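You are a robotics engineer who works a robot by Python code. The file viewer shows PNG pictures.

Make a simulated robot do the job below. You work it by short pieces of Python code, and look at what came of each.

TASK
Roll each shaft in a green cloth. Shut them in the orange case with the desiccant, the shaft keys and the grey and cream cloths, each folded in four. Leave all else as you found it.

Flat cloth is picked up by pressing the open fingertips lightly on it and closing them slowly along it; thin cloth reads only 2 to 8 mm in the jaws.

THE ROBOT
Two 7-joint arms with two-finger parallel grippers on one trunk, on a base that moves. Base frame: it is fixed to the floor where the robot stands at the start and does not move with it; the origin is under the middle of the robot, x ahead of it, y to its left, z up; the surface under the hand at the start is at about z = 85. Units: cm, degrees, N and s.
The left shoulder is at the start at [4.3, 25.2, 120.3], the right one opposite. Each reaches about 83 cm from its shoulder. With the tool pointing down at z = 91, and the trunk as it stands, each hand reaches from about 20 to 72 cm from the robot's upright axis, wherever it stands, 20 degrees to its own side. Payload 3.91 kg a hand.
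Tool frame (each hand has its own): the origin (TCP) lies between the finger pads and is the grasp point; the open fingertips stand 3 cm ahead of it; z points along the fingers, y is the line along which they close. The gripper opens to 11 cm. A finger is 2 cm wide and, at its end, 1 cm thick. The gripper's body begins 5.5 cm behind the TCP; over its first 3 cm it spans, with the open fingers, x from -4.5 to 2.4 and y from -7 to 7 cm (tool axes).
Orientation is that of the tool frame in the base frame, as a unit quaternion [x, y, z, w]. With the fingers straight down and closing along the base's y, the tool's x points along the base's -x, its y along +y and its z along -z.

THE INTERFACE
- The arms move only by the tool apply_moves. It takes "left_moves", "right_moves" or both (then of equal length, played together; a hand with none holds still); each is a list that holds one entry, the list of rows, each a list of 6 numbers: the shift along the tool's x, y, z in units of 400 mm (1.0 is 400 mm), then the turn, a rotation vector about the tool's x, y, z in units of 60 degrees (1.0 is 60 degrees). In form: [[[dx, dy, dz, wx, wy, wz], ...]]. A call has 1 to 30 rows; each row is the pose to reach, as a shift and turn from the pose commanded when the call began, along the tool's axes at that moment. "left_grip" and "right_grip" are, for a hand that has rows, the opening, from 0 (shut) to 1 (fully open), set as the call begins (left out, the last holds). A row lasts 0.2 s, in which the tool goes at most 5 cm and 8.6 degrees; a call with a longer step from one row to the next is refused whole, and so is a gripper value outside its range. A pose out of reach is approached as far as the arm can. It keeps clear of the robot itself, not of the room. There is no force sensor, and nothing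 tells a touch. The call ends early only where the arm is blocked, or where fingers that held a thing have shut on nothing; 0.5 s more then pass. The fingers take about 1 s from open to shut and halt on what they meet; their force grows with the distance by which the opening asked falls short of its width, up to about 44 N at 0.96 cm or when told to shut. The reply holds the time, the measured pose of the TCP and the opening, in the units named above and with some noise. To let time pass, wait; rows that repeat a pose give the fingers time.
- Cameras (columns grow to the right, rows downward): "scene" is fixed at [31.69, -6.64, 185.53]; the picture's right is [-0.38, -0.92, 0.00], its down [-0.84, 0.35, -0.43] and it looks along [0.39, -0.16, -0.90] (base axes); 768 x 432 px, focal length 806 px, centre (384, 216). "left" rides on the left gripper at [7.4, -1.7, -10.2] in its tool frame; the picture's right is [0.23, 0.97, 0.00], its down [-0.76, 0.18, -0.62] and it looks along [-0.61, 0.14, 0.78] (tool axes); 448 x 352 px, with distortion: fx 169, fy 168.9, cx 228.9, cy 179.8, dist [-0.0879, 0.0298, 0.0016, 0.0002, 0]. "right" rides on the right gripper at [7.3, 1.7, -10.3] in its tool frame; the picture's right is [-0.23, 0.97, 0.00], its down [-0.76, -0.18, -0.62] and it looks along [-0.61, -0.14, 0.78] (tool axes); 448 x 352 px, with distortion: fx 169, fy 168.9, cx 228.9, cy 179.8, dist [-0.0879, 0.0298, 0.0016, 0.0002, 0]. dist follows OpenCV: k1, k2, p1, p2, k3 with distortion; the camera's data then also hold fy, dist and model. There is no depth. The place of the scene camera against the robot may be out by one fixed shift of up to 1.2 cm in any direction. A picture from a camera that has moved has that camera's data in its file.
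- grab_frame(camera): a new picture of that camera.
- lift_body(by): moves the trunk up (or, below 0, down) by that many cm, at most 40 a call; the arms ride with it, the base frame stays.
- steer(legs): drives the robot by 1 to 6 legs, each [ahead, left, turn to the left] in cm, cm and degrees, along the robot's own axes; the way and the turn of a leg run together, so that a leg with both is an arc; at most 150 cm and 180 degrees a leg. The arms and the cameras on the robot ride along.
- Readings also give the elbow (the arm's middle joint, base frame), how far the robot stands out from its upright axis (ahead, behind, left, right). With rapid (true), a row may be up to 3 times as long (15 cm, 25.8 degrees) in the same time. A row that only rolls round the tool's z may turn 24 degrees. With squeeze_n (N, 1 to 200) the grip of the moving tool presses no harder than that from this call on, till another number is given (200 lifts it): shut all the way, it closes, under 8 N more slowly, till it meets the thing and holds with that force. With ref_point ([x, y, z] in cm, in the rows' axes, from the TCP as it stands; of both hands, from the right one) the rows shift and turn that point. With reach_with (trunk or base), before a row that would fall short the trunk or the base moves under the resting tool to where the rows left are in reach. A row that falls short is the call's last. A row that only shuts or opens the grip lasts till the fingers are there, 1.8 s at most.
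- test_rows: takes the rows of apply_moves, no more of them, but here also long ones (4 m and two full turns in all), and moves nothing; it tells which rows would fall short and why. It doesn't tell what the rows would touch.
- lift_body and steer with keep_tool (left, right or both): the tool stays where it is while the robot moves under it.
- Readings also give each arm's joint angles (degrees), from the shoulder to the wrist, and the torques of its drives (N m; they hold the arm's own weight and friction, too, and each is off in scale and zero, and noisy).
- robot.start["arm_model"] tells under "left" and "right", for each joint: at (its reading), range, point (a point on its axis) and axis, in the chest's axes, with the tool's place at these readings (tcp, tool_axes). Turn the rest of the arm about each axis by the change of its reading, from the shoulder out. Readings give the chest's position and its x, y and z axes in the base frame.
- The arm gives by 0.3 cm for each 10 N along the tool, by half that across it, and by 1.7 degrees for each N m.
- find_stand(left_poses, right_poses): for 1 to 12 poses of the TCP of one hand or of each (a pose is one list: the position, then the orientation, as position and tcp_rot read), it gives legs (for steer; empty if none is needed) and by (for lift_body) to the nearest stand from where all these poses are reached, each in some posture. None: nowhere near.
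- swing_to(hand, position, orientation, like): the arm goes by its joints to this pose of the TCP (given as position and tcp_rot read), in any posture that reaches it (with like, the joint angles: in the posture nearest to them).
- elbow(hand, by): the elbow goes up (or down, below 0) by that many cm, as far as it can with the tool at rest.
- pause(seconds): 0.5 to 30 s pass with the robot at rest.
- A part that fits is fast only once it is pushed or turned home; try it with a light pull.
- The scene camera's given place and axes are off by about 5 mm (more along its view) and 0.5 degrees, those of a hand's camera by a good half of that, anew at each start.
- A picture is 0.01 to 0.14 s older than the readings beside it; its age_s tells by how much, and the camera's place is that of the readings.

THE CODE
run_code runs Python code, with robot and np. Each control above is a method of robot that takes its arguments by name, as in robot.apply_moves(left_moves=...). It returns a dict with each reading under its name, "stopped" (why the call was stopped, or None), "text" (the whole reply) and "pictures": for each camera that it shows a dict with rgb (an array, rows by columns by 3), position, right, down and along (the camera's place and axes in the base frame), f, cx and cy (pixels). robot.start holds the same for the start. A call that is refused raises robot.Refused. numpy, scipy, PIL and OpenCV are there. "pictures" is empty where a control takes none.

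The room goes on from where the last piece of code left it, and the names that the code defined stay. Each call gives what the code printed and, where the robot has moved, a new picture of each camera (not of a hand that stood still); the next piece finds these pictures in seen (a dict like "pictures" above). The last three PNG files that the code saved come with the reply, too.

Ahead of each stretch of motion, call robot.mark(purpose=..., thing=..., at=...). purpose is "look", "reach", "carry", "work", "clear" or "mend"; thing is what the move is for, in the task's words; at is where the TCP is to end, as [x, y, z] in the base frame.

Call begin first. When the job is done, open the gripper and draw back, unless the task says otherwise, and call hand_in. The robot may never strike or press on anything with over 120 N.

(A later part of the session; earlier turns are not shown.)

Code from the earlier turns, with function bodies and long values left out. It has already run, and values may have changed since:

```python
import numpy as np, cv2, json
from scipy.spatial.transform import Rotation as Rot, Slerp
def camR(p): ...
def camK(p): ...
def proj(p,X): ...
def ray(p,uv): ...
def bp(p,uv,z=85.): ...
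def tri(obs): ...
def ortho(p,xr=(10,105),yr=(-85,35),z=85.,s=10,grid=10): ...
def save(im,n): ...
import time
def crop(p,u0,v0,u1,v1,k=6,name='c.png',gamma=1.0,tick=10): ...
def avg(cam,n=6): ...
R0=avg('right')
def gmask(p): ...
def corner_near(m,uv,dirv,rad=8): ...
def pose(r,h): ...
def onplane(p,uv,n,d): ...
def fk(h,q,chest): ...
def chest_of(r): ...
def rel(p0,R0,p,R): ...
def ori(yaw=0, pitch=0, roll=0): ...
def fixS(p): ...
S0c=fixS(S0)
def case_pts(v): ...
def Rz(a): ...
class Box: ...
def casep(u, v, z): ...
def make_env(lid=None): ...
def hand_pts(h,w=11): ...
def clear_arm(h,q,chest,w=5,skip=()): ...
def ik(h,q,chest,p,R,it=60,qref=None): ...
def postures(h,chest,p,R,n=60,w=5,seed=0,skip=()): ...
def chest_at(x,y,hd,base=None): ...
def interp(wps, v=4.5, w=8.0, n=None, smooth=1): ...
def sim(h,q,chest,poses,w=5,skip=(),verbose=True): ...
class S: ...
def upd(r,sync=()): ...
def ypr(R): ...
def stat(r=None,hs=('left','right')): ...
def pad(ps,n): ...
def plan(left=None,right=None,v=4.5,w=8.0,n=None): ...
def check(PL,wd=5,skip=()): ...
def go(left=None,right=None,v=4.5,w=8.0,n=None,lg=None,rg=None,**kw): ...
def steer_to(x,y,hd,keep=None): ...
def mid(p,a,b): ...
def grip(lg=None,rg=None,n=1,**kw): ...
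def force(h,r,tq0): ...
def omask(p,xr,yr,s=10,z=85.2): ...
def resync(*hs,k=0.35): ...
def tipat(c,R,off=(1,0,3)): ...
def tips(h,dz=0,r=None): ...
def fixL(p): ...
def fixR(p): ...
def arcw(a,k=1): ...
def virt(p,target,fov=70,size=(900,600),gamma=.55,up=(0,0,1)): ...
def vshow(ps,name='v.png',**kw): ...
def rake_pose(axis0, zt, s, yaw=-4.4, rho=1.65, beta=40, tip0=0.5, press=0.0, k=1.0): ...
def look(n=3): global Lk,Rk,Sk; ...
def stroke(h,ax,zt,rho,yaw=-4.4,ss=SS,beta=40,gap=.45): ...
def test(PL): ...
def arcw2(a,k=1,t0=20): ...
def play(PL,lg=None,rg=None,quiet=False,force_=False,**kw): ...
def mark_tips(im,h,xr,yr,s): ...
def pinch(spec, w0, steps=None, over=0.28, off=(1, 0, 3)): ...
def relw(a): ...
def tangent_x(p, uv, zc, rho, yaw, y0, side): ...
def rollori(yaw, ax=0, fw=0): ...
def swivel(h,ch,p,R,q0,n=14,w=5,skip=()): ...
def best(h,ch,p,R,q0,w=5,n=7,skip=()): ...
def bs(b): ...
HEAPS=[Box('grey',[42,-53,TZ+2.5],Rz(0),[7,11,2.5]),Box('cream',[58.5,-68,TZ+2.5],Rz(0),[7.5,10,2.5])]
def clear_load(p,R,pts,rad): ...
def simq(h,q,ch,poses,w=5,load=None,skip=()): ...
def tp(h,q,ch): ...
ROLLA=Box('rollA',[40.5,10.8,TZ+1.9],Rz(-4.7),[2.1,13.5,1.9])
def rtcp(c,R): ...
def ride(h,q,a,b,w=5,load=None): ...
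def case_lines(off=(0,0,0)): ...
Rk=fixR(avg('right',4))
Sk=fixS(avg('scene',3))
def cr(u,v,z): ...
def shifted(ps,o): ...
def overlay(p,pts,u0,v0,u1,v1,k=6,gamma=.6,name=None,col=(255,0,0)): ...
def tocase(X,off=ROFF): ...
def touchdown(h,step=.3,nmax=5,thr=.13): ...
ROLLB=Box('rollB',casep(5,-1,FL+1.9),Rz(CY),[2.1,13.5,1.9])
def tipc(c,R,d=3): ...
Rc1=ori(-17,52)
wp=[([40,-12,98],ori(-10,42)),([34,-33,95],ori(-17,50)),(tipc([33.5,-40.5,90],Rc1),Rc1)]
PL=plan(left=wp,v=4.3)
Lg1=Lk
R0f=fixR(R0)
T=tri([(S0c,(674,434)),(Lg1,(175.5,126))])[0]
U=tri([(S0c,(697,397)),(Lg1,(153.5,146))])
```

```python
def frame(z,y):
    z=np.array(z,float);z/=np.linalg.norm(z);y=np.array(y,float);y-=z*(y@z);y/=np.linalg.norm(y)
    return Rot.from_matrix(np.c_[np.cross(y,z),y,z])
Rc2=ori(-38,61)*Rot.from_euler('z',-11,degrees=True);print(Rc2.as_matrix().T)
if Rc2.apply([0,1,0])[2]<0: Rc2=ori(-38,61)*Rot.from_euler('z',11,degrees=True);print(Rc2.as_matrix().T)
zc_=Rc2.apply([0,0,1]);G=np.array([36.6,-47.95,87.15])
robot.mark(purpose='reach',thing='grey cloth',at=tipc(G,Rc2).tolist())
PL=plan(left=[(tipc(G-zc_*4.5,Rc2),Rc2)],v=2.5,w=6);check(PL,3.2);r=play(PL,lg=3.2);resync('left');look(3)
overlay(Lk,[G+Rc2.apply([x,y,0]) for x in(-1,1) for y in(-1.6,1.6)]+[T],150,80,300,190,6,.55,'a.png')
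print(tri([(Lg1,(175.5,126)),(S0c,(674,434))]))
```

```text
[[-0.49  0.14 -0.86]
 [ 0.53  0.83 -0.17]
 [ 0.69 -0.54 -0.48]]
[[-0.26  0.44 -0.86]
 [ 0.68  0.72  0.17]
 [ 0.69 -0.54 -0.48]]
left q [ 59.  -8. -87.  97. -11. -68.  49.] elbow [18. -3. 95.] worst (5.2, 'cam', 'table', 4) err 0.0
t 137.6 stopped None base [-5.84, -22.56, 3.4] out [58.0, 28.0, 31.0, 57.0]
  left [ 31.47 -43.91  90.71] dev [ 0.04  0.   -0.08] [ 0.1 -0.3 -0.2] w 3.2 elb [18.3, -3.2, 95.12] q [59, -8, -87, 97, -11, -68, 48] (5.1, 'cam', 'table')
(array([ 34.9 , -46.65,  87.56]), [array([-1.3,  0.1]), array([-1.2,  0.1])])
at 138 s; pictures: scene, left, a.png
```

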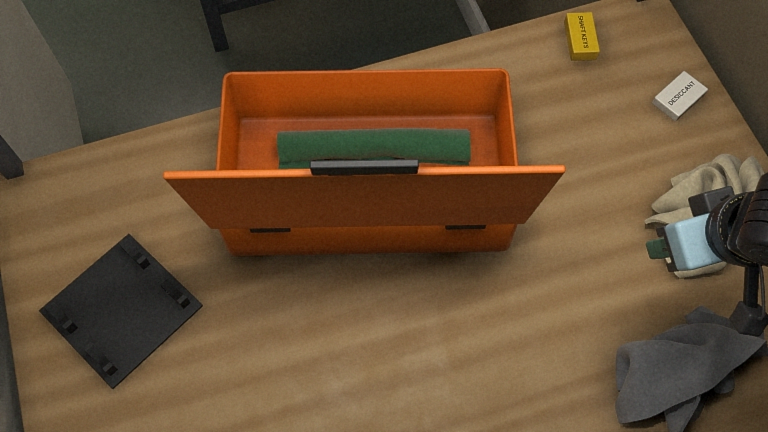

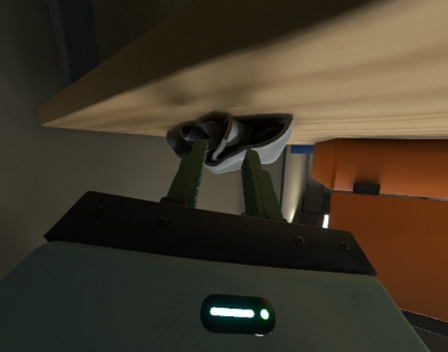

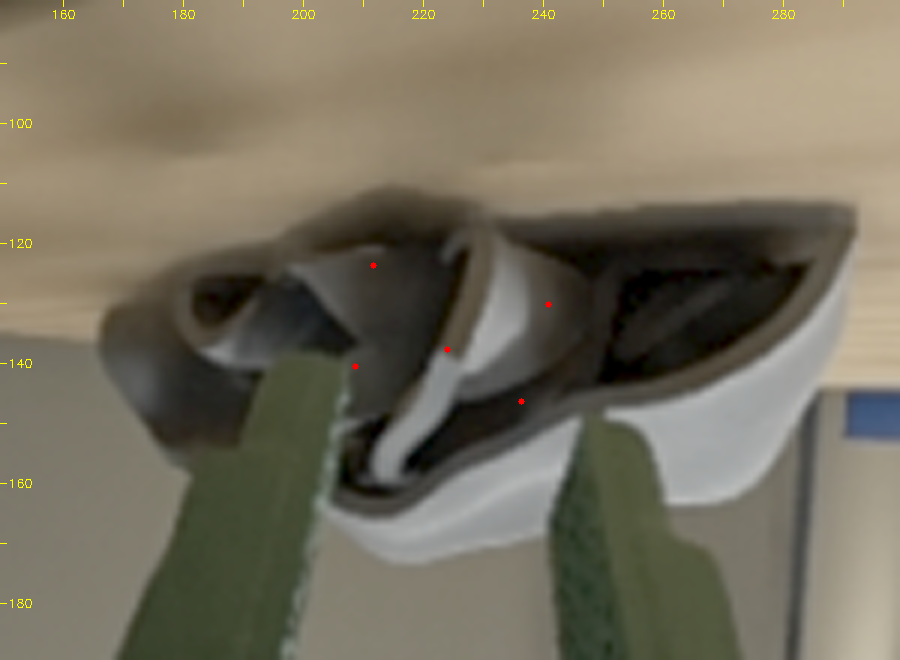

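```python
r=go(left=[(tipc(G,Rc2),Rc2)],v=1.6);r=grip(lg=0);look(3)
crop(Lk,130,80,330,200,5,'a.png',.55)
```

```text
t 138.6 stopped None base [-5.84, -22.56, 3.4] out [58.0, 28.0, 32.0, 57.0]
  left [ 34.45 -46.28  88.68] dev [-0.08  0.05  0.08] [-0.1 -0.2 -0.1] w 3.2 elb [18.32, -5.4, 95.82] q [59, -12, -86, 85, -11, -61, 49] (1.4, 'cam', 'table')
t 139.3 stopped None base [-5.84, -22.56, 3.4] out [58.0, 28.0, 32.0, 57.0]
  left [ 34.45 -46.28  88.72] dev [-0.08  0.05  0.12] [ 0.1  0.3 -0.1] w 0.26 elb [18.32, -5.4, 95.82] q [59, -12, -85, 85, -10, -61, 49] (1.4, 'cam', 'table')
at 139 s; pictures: scene, left, a.png
```

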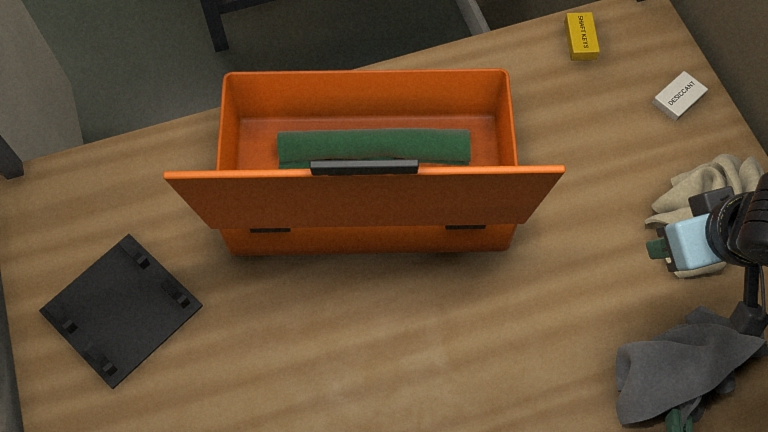

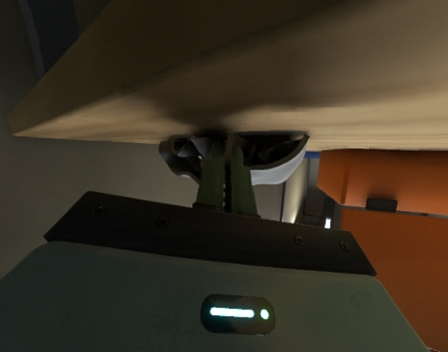

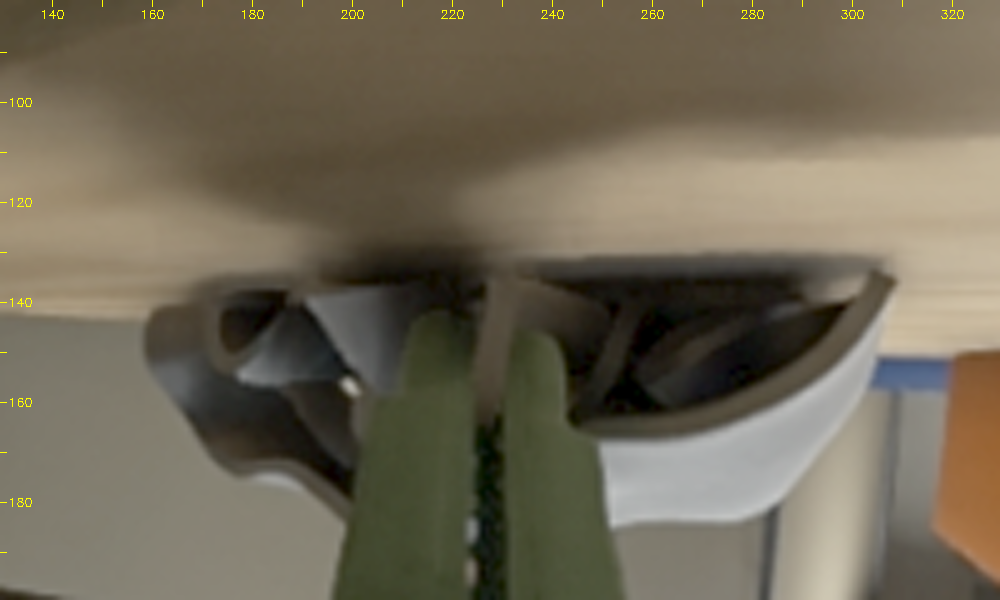

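```python
Rh=frame([0.3,-0.45,-0.84],[1,0.1,0.3]);print(Rh.as_matrix().T)
Rm=Slerp([0,1],Rot.concatenate([Rc2,Rh]))
H0=np.array([42,-20,122.])
wp=[(tipc([35,-44,91],Rm(.1)),Rm(.1)),(tipc([37,-36,101],Rm(.45)),Rm(.45)),(tipc([40,-26,112],Rm(.8)),Rm(.8)),(tipc(H0,Rh),Rh)]
PL=plan(left=wp,v=3.2);check(PL,1);test(PL)
robot.mark(purpose='work',thing='grey cloth',at=wp[-1][0].tolist())
r=play(PL);resync('left');look(3)
```

```text
[[ 0.05  0.89 -0.46]
 [ 0.95  0.1   0.29]
 [ 0.3  -0.45 -0.84]]
left q [107.  17. -49. 101.  82. -99. -13.] elbow [ 29.  13. 121.] worst (3.4, 'cam', 'table', 0) err 0.0
every row is in reach
t 143.0 stopped None base [-5.84, -22.56, 3.4] out [58.0, 28.0, 40.0, 57.0]
  left [ 41.2  -18.49 124.54] dev [0.1  0.16 0.02] [-0.2  0.2 -0.1] w 0.26 elb [29.0, 12.91, 120.71] q [107, 18, -49, 101, 83, -99, -13] (12.3, 'upper', 'cab')
at 143 s; pictures: scene, left
```

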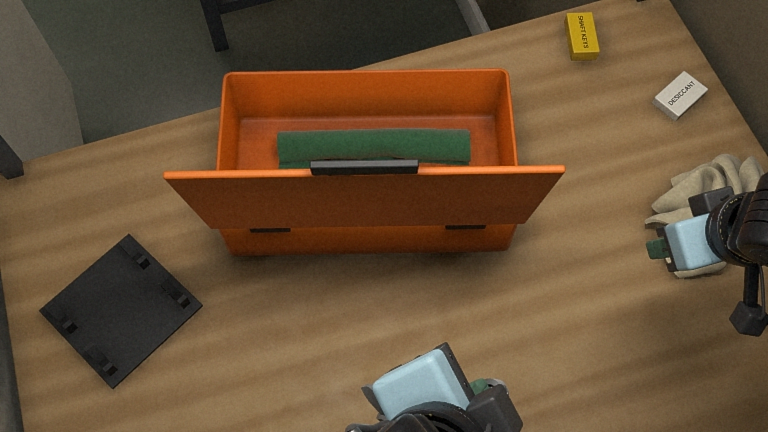

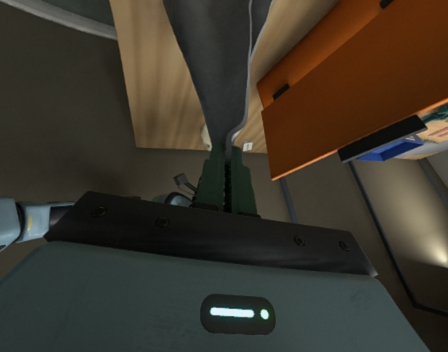

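```python
q0=S.r['right_joint angles'];ch=chest_of(S.r)
for pt,yw,tl in (([40,-42,102],60,72),([42,-41,102],50,70),([38,-40,102],45,70)):
    PL=plan(right=[(pt,ori(yw,tl))],v=4);check(PL,6)
    q,_,_=ik('right',[60,25,-35,110,30,-80,20],ch,*S.cmd['right']);print('  low start',q.round(),fk('right',q,ch)[2][3].round());sim('right',q,ch,PL['right'],6)
```

```text
right q [ 54.  77. -53. 125. 117. -15. -48.] elbow [  9. -79. 113.] worst (-6.2, 'upper', 'wall', 9) err 0.0
  low start [  70.   33.  -24.  100.   41. -115.   36.] [ 25. -63. 104.]
right q [ 22.  38.   2. 125.  85. -58. -35.] elbow [  5. -68.  94.] worst (4.1, 'upper', 'wall', 7) err 0.0
right q [ 62.  74. -60. 128.  53. -15.  19.] elbow [ 11. -78. 113.] worst (-5.4, 'upper', 'wall', 9) err 0.0
  low start [  70.   33.  -24.  100.   41. -115.   36.] [ 25. -63. 104.]
right q [ 24.  41.  -5. 128.  68. -51. -17.] elbow [  6. -69.  95.] worst (3.7, 'upper', 'wall', 9) err 0.0
right q [ 52.  76. -55. 138.  19. -23.  51.] elbow [  9. -78. 112.] worst (-6.0, 'upper', 'wall', 8) err 0.0
  low start [  70.   33.  -24.  100.   41. -115.   36.] [ 25. -63. 104.]
right q [ 17.  43.  -5. 138.  54. -48.  -3.] elbow [  3. -70.  96.] worst (2.4, 'upper', 'wall', 8) err 0.0
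at 143 s; pictures: none, as the robot has not moved
```

```python
robot.mark(purpose='reach',thing='grey cloth',at=[40,-40,101])
r=upd(robot.elbow(hand='right',by=-11),['right']);stat(hs=['right'])
PL=plan(right=[([41,-41,101],ori(62,72))],v=4);check(PL,6);test(PL)
```

```text
t 144.6 stopped None base [-5.84, -22.56, 3.4] out [58.0, 28.0, 41.0, 51.0]
  right [ 51.84 -50.76 104.99] dev [0. 0. 0.] [0. 0. 0.] w 4.42 elb [24.5, -63.39, 104.2] q [70, 34, -24, 101, 42, -115, 36] (8.4, 'body', 'lid')
right q [ 24.  38.  -1. 122.  86. -58. -38.] elbow [  6. -67.  94.] worst (4.2, 'upper', 'wall', 7) err 0.0
every row is in reach
at 145 s; pictures: scene
```

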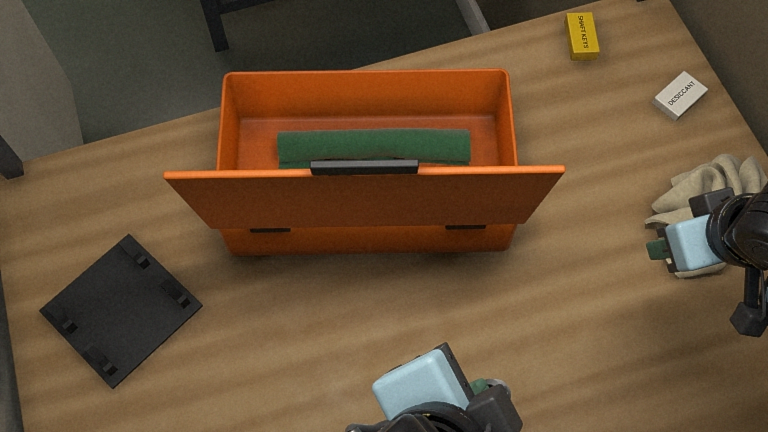

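```python
ps=PL['right'];n=len(ps);k=n*6//10
r=play({'right':ps[:k]},rg=7);look(3);Rv1=Rk
check({'right':ps[k:]},7)
if clear_arm('right',r['right_joint angles'],chest_of(r))[0]>2:
    r=play({'right':ps[k:]});resync('right');look(3);Rv2=Rk
    save(np.hstack([virt(Rv1,[42,-20,102],75,(700,900),.7)['rgb'],virt(Rv2,[42,-20,102],75,(700,900),.7)['rgb']]),'a.png')
```

```text
t 148.6 stopped None base [-5.84, -22.56, 3.4] out [55.0, 28.0, 41.0, 57.0]
  right [ 45.87 -45.41 102.82] dev [-0.06  0.03  0.01] [-0.1 -0.   0.1] w 7.04 elb [13.2, -70.59, 100.2] q [43, 48, -14, 124, 59, -73, 15] (2.1, 'upper', 'wall')
right q [ 25.  46.  -7. 122.  90. -49. -37.] elbow [  7. -71.  97.] worst (1.0, 'upper', 'wall', 2) err 0.0
t 150.3 stopped None base [-5.84, -22.56, 3.4] out [52.0, 28.0, 41.0, 57.0]
  right [ 40.96 -40.89 101.04] dev [-0.04  0.11  0.04] [-0.2  0.2 -0. ] w 7.04 elb [6.6, -70.5, 97.08] q [25, 46, -7, 122, 89, -50, -37] (1.8, 'upper', 'wall')
at 150 s; pictures: scene, right, a.png
```

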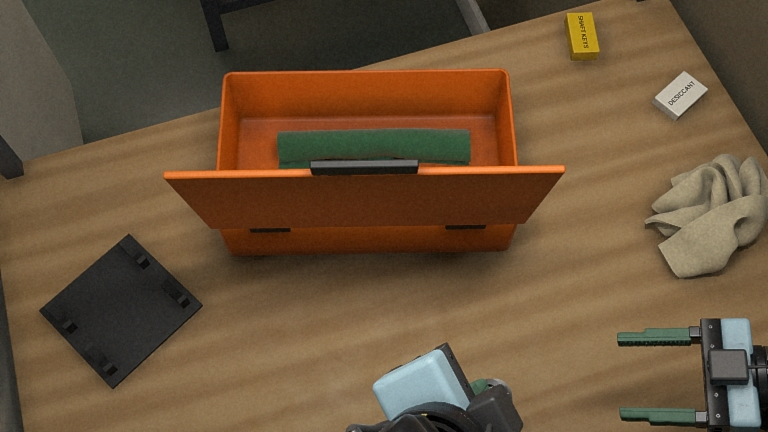

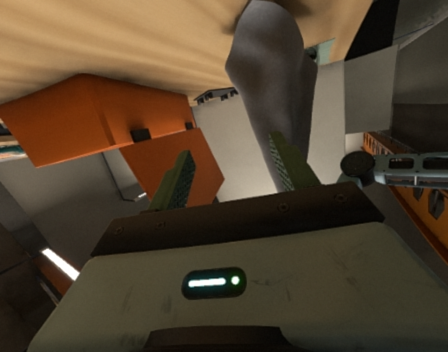

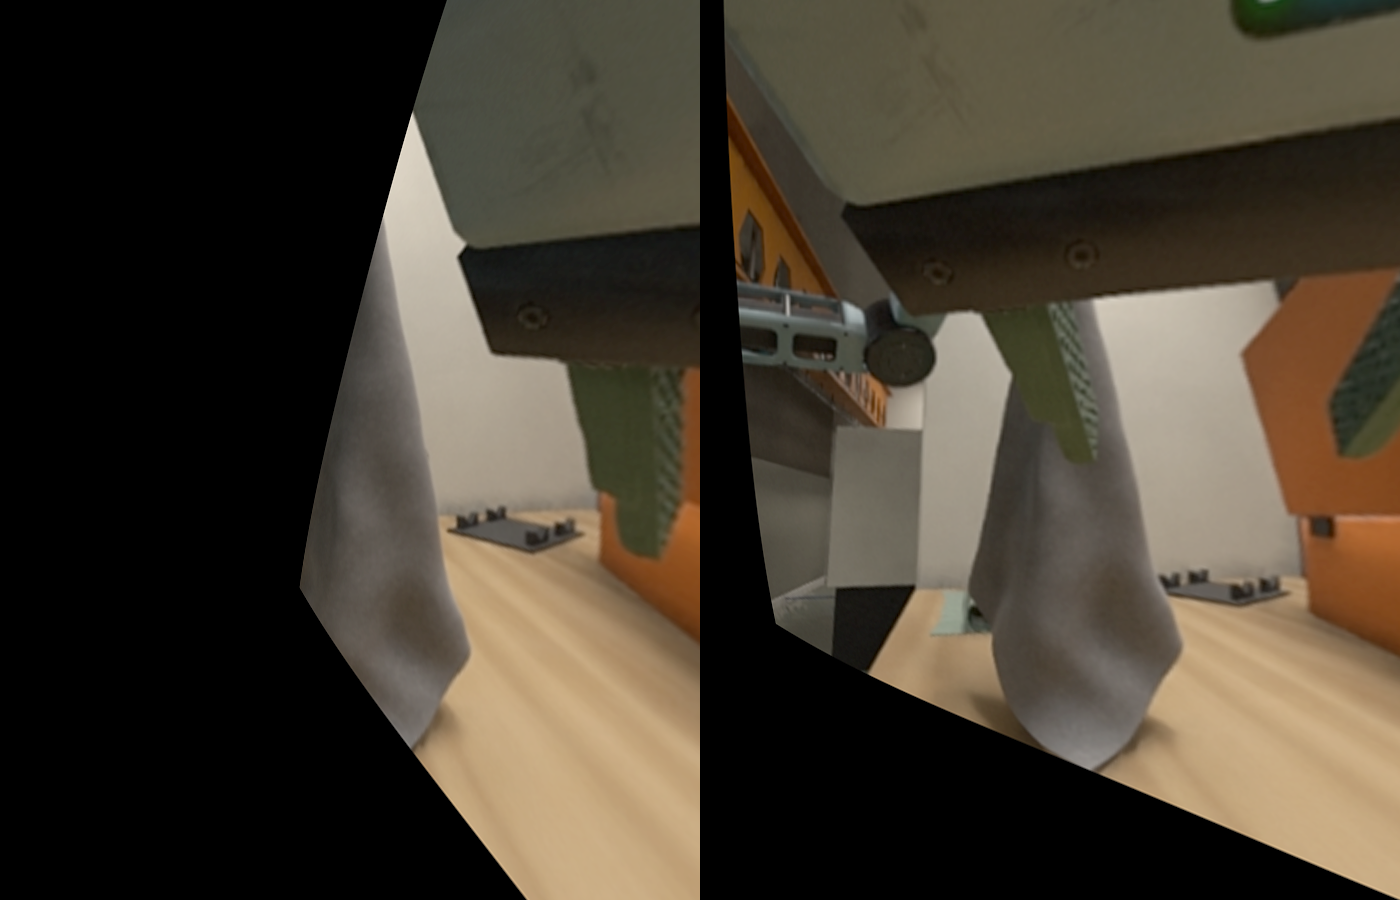

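```python
crop(Lk,130,0,320,180,5,'a.png',.55)
save(virt(Rv2,[42,-20,97],50,(800,900),.6)['rgb'],'b.png')
print(Lk['position'],Rv2['position'])
```

```text
[ 37.35  -7.26 129.1 ] [ 33.85 -50.84  97.51]
at 150 s; pictures: a.png, b.png
```

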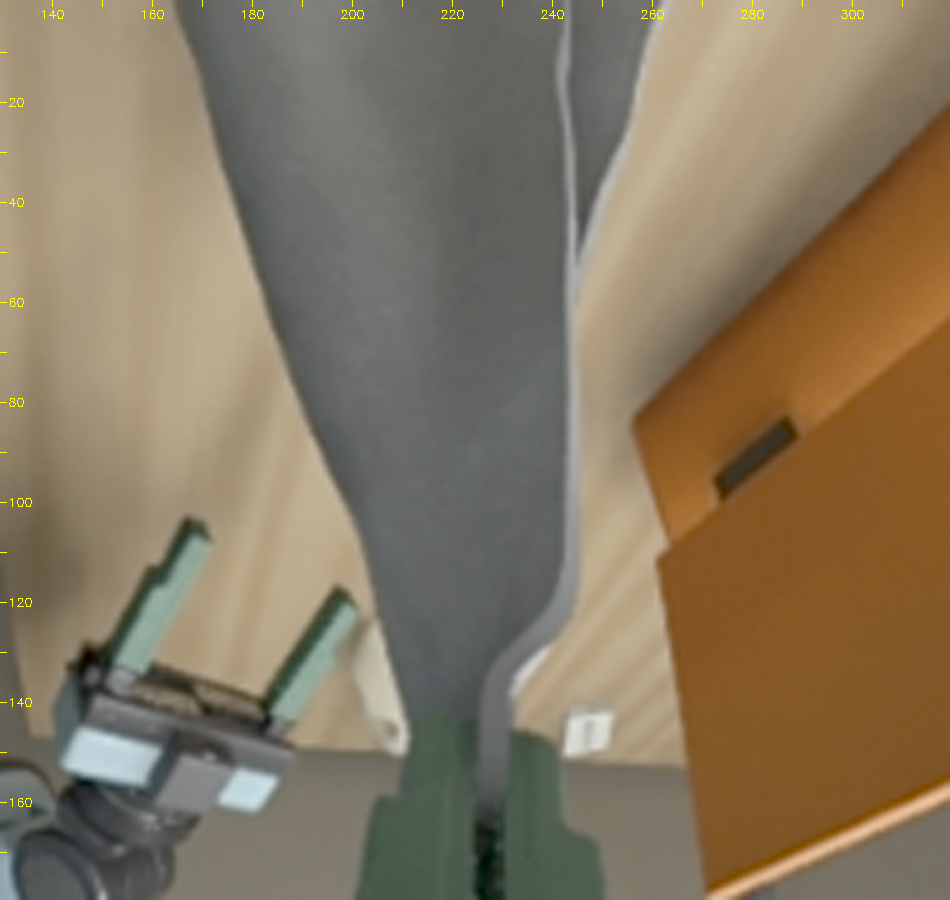

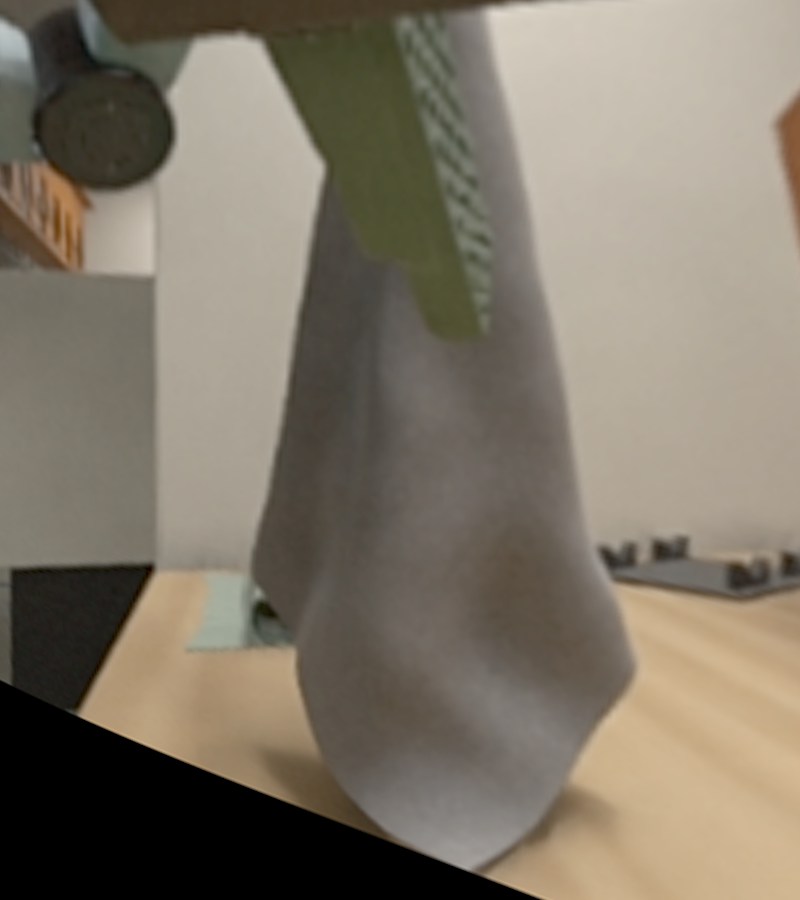

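```python
H1=np.array([42,-17,129.5])
def vert(hx,tilt=0,th=0):
    # fingers down, tool x heading hx; then leaned by tilt towards heading th
    return Rot.from_rotvec(np.radians(tilt)*Rz(th).apply([0,-1,0]))*ori(hx-180)
Ra_=vert(40,14,-40);Rb_=vert(-10,10,-40);Rc_=vert(-58,8,-40)
wp=[(tipc([42,-18.5,128],Ra_),Ra_),(tipc(H1,Rb_),Rb_),(tipc(H1,Rc_),Rc_)]
PL=plan(left=wp,v=3,w=8.3);check(PL,1);test(PL);print(len(PL['left']))
```

```text
left q [ 132.    9.  -66.   71.  101. -115. -172.] elbow [ 27.   8. 134.] worst (12.7, 'upper', 'cab', 0) err 0.3
every row is in reach
19
at 150 s; pictures: scene
```

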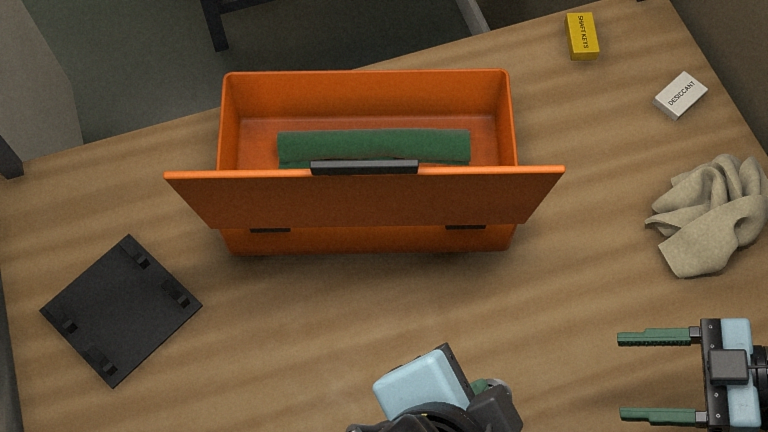

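```python
robot.mark(purpose='work',thing='grey cloth',at=tipc(H1,Rc_).tolist())
psL=PL['left'];r=play({'left':psL[:13]});look(3);Rv3=Rk;Lv3=Lk;Sv3=Sk
save(np.hstack([virt(Rk,[42,-18,100],55,(700,900),.6)['rgb'],cv2.resize(crop(Lk,130,0,320,180,5,'tmp.png',.55),(950,900))]),'a.png')
```

```text
t 153.4 stopped None base [-5.84, -22.56, 3.4] out [56.0, 28.0, 37.0, 57.0]
  left [ 41.6  -16.69 132.41] dev [ 0.   -0.01 -0.02] [ 0.1 -0.1 -0.2] w 0.26 elb [24.8, 9.3, 137.7] q [140, 13, -80, 73, 112, -104, -126] (16.7, 'upper', 'cab')
at 154 s; pictures: scene, left, tmp.png, a.png
```

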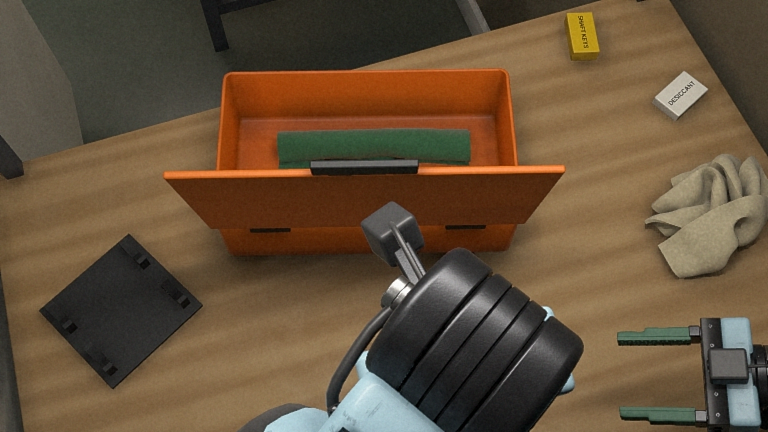

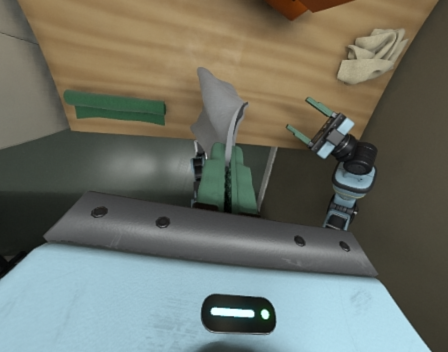

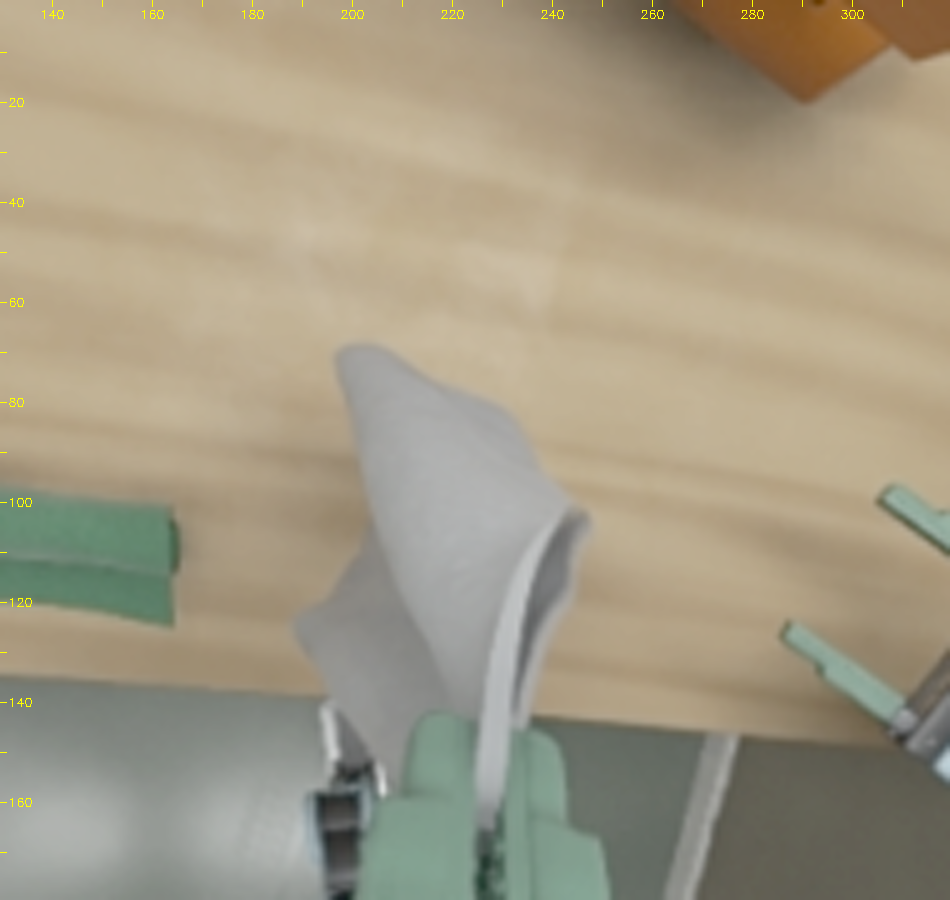

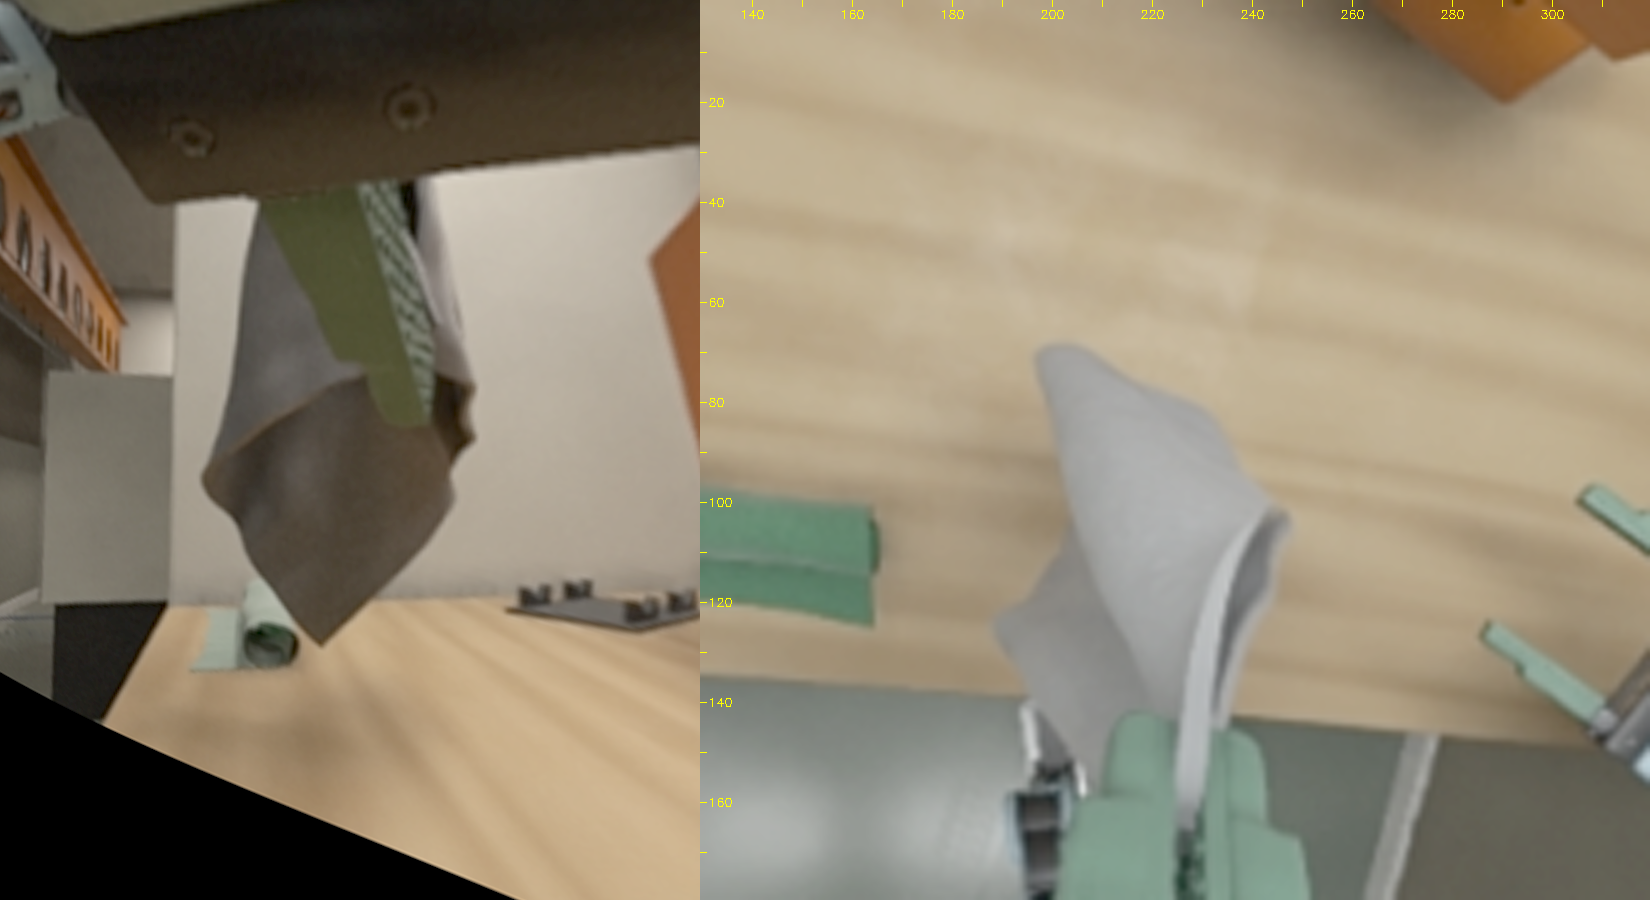

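```python
PL={'left':psL[13:18]};r=play(PL);r=upd(robot.pause(seconds=1.0))
a=robot.grab_frame(camera='right')['pictures']['right'];time.sleep(.6);look(3);Rv4=Rk;Lv4=Lk
print(np.abs(a['rgb'].astype(int)-Rk['rgb']).max(),(np.abs(a['rgb'].astype(int)-Rk['rgb']).max(-1)>25).sum())
save(np.hstack([virt(Rk,[42,-18,100],55,(700,900),.6)['rgb'],cv2.resize(crop(Lk,160,40,300,180,6,'tmp.png',.8),(900,900))]),'a.png')
```

```text
t 157.2 stopped None base [-5.84, -22.56, 3.4] out [55.0, 28.0, 36.0, 57.0]
  left [ 41.71 -16.75 132.43] dev [ 0.04 -0.03 -0.04] [ 0.   0.1 -0. ] w 0.26 elb [25.51, 8.39, 136.89] q [138, 11, -77, 70, 110, -108, -167] (17.4, 'upper', 'cab')
131 1055
at 159 s; pictures: scene, left, tmp.png, a.png
```

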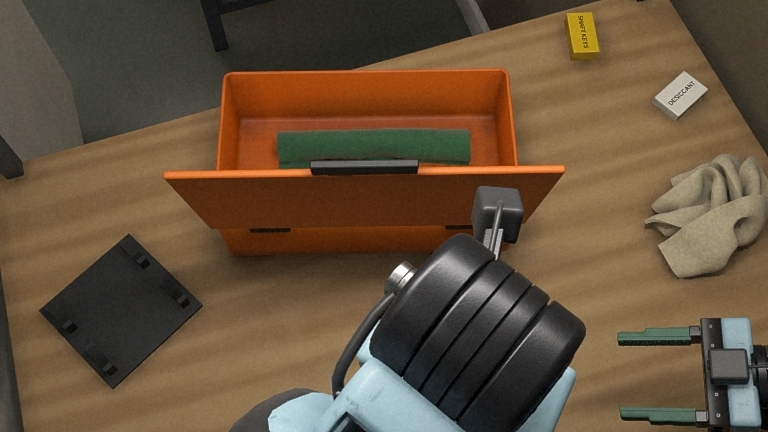

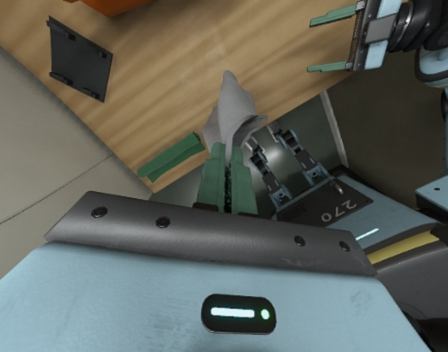

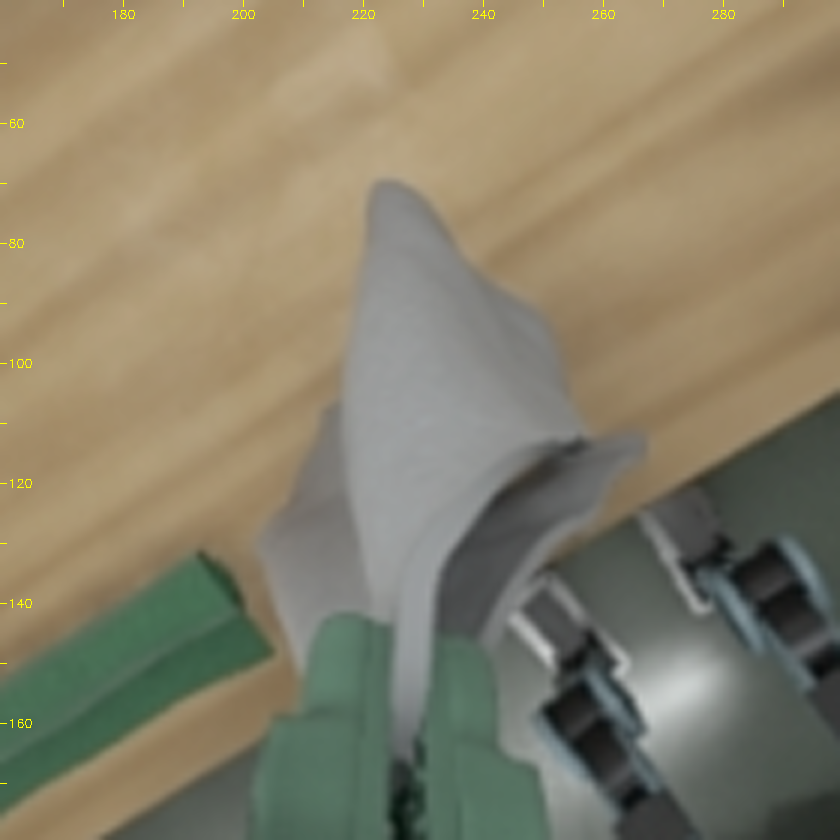

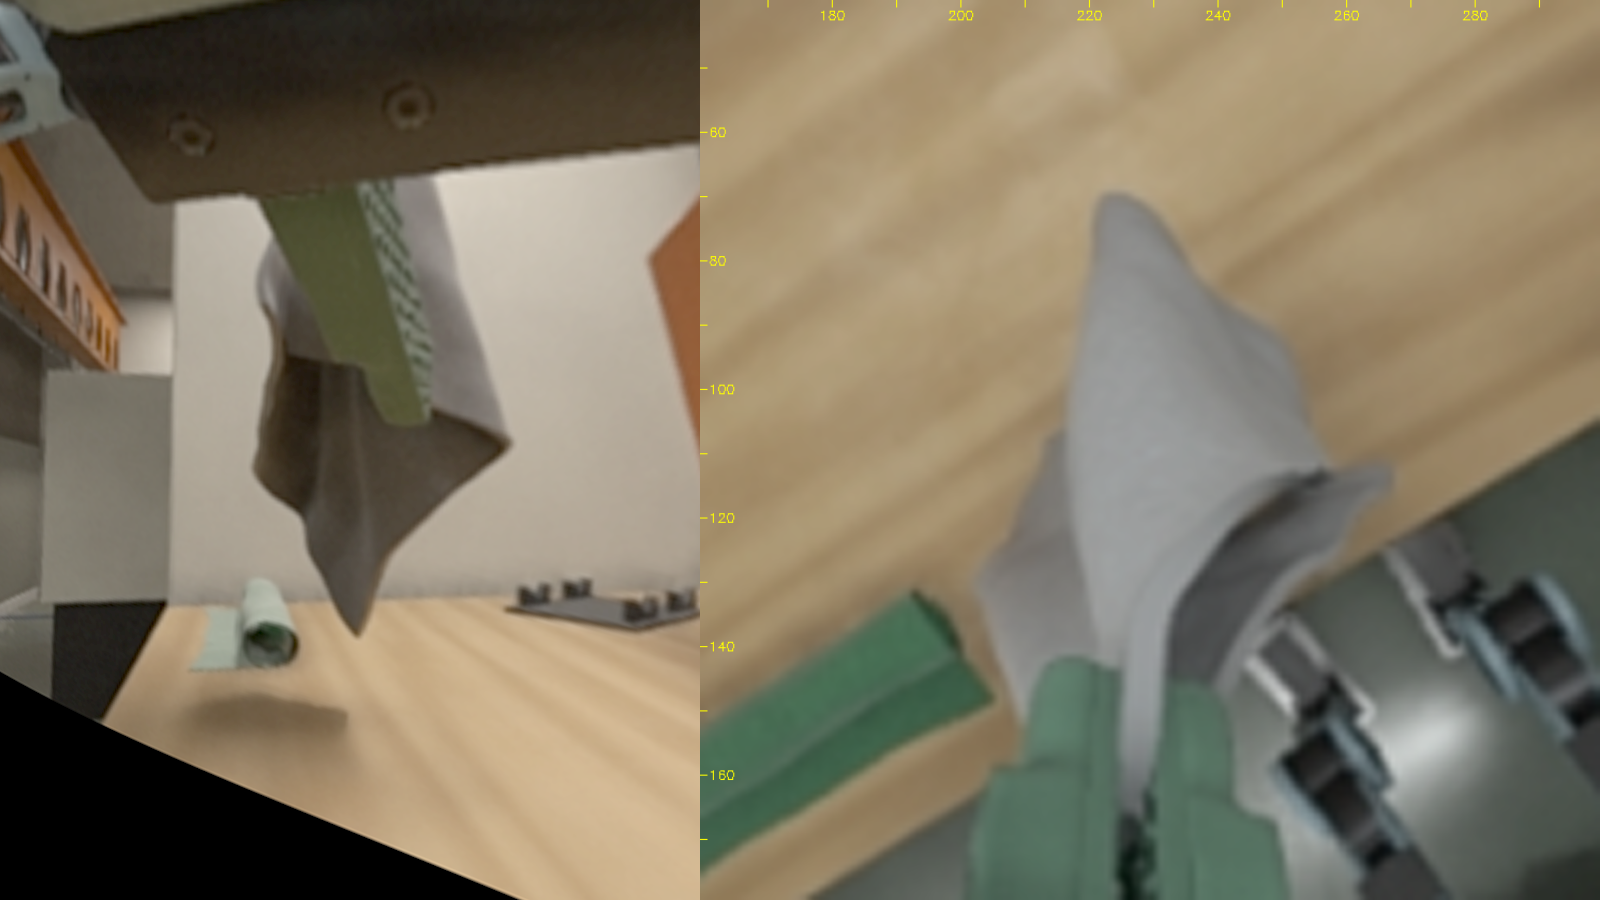

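```python
def settle(cam='right',tmax=12,thr=60):
    t=0
    while t<tmax:
        a=robot.grab_frame(camera=cam)['pictures'][cam]['rgb'].astype(int)
        upd(robot.pause(seconds=0.6));b=robot.grab_frame(camera=cam)['pictures'][cam]['rgb'].astype(int)
        d=(np.abs(cv2.blur(a.astype(np.float32),(3,3))-cv2.blur(b.astype(np.float32),(3,3))).max(-1)>20).sum();print(d,end=' ')
        t+=.6
        if d<thr: break
        upd(robot.pause(seconds=1.5));t+=1.5
    print('t',S.r['time'])
settle();look(2);Rv4=Rk;Lv4=Lk
save(np.hstack([virt(Rk,[42,-18,100],55,(700,900),.6)['rgb'],cv2.resize(crop(Lk,160,40,300,180,6,'tmp.png',.8),(900,900))]),'a.png')
crop(Rk,230,20,350,180,6,'b.png',.55)
```

```text
582 110 290 49 t 168.1
at 168 s; pictures: scene, tmp.png, a.png, b.png
```

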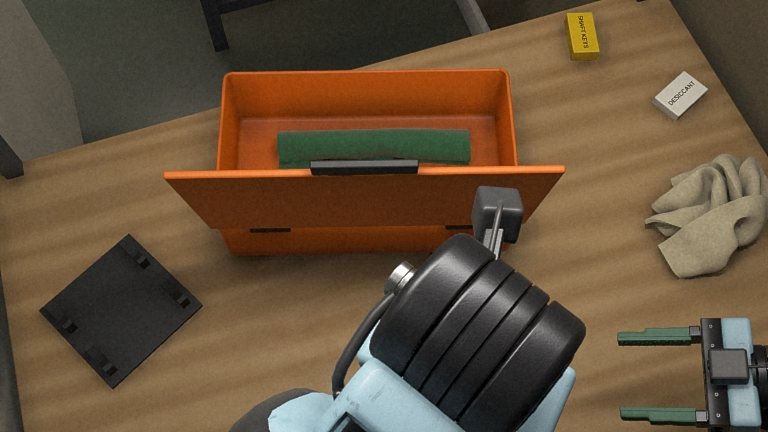

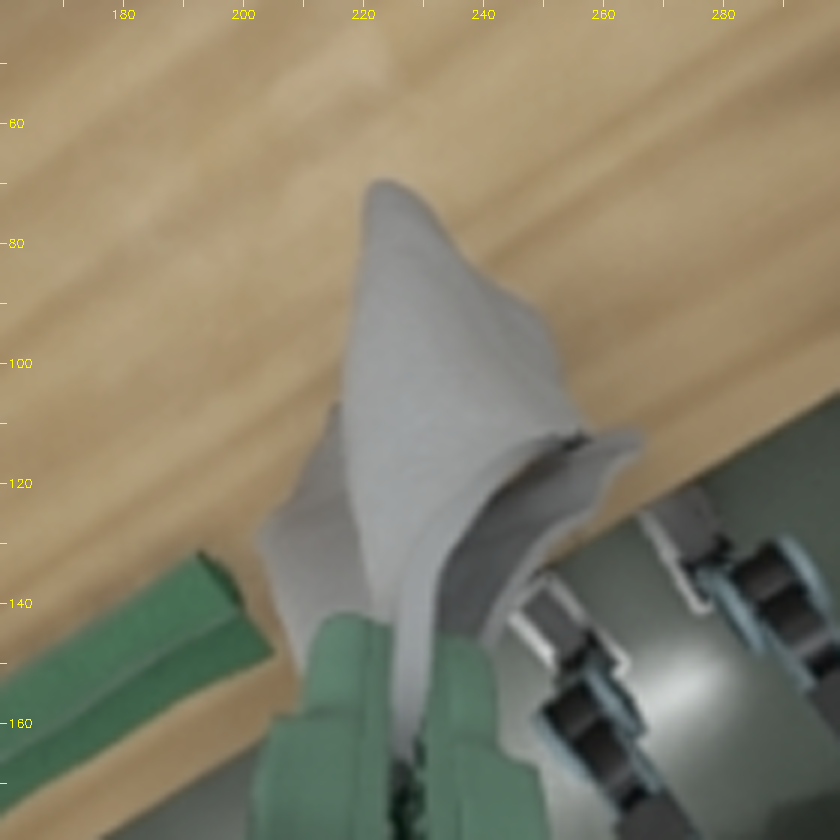

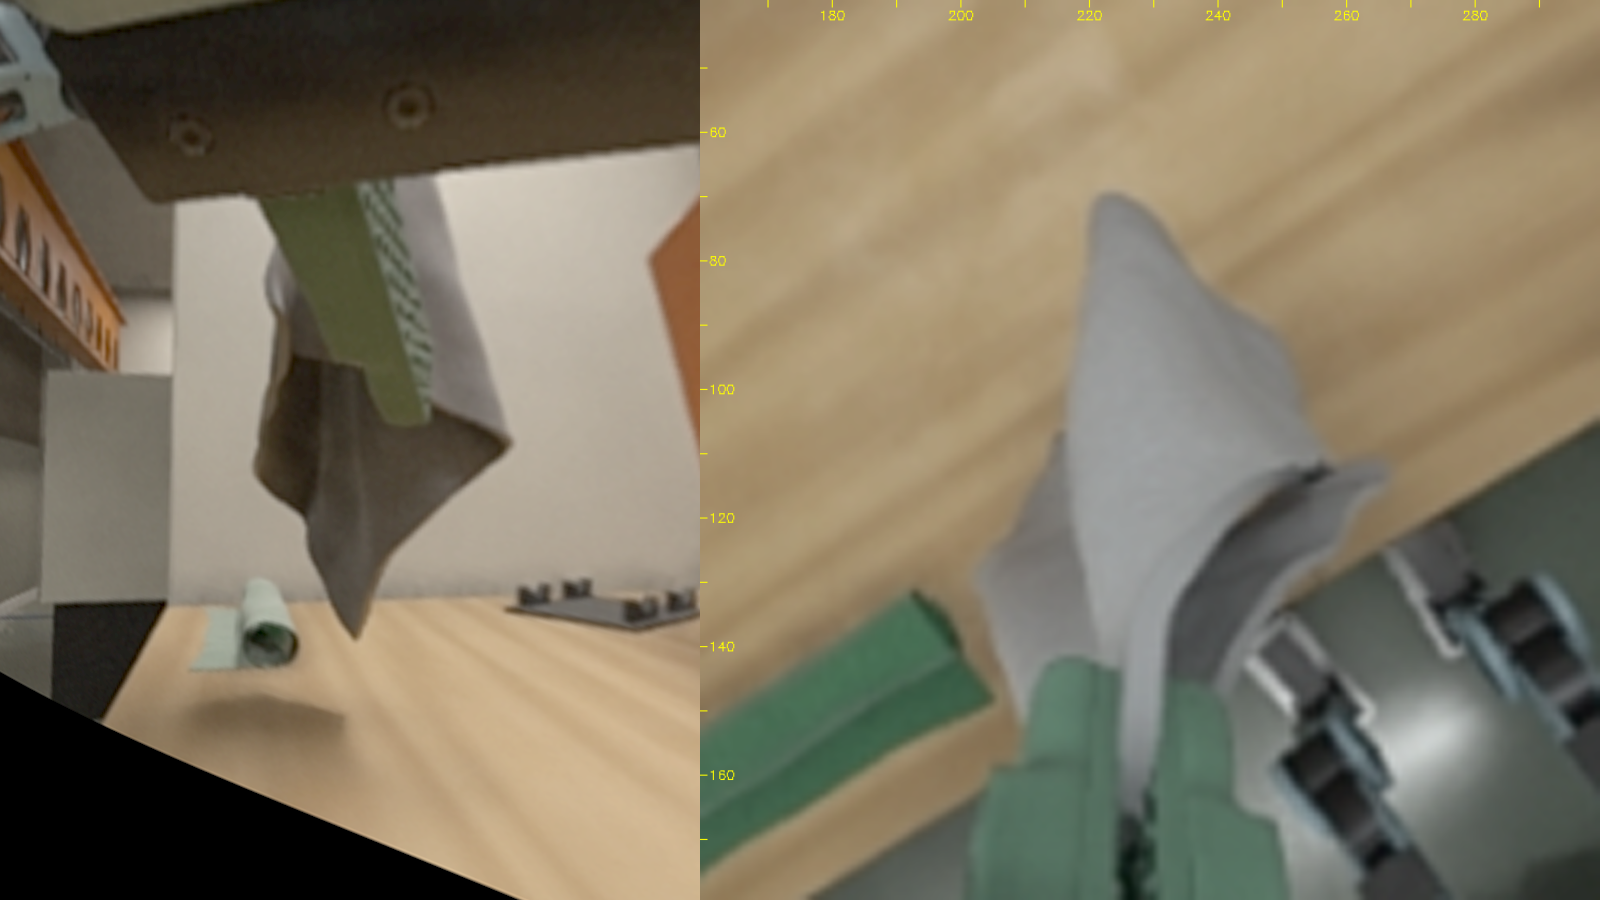

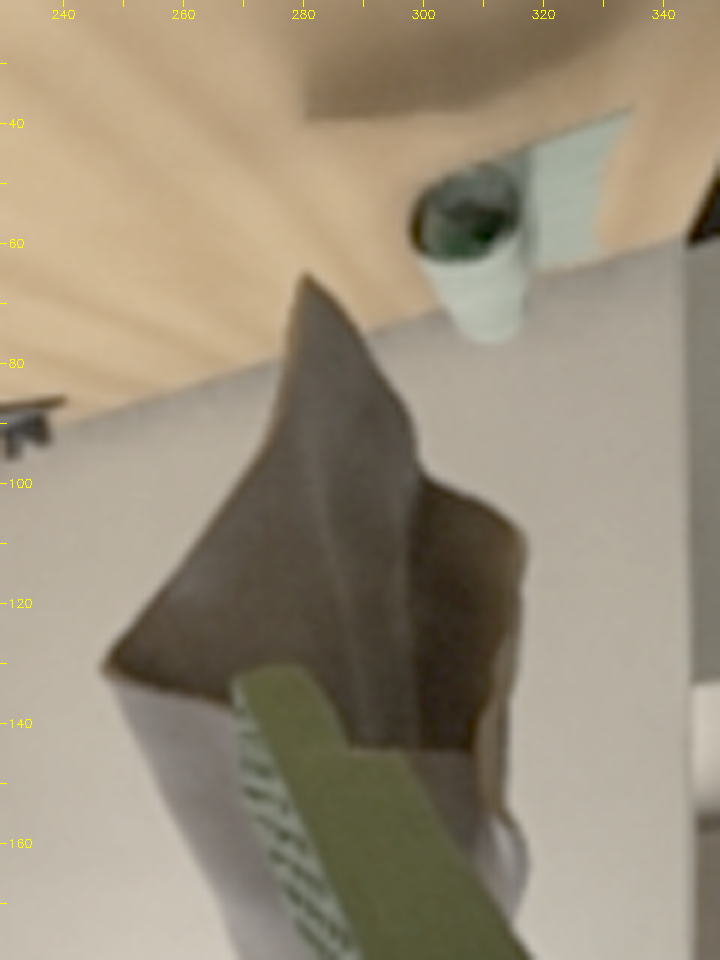

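```python
def epi(pa,uva,pb,zs):
    X=np.array([bp(pa,uva,z)[0] for z in zs]);return np.c_[X,proj(pb,X)].round(1)
print('outer',epi(Lv4,(266.5,112),Rv4,[104,102,100,98]))
print('inner',epi(Lv4,(257,112),Rv4,[104,102,100,98]))
print('fold near',epi(Lv4,(202,128),Rv4,[100,98,96,94]))
print('fold far',epi(Lv4,(223,69),Rv4,[100,98,96]))
print(tri([(Lv4,(266.5,112)),(Rv4,(312.5,155))]),tri([(Lv4,(223,69)),(Rv4,(246,130.5))]))
print(bp(Rv4,(280.3,65),88))
```

```text
outer [[ 36.8 -24.4 104.  317.2 148.4]
 [ 36.3 -24.5 102.  320.  134.5]
 [ 35.8 -24.7 100.  323.1 119.3]
 [ 35.3 -24.9  98.  326.3 102.9]]
inner [[ 38.1 -22.6 104.  309.7 146.4]
 [ 37.7 -22.7 102.  311.6 133.4]
 [ 37.2 -22.8 100.  313.7 119.5]
 [ 36.8 -22.9  98.  315.8 104.6]]
fold near [[ 42.3  -9.5 100.  296.4 116.8]
 [ 42.1  -9.   98.  296.8 107.2]
 [ 41.9  -8.4  96.  297.2  97.6]
 [ 41.7  -7.9  94.  297.6  87.9]]
fold far [[ 49.5 -21.8 100.  243.7 130.5]
 [ 49.7 -21.8  98.  240.9 119.9]
 [ 49.8 -21.9  96.  238.  109. ]]
(array([ 37.31, -24.26, 105.01]), [array([-0.5, -0.9]), array([1.6, 0.2])]) (array([ 49.33, -21.66, 100.11]), [array([0.2, 1. ]), array([-1. ,  0.3])])
[[45.32 -5.97 88.  ]]
at 168 s; pictures: none, as the robot has not moved
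```

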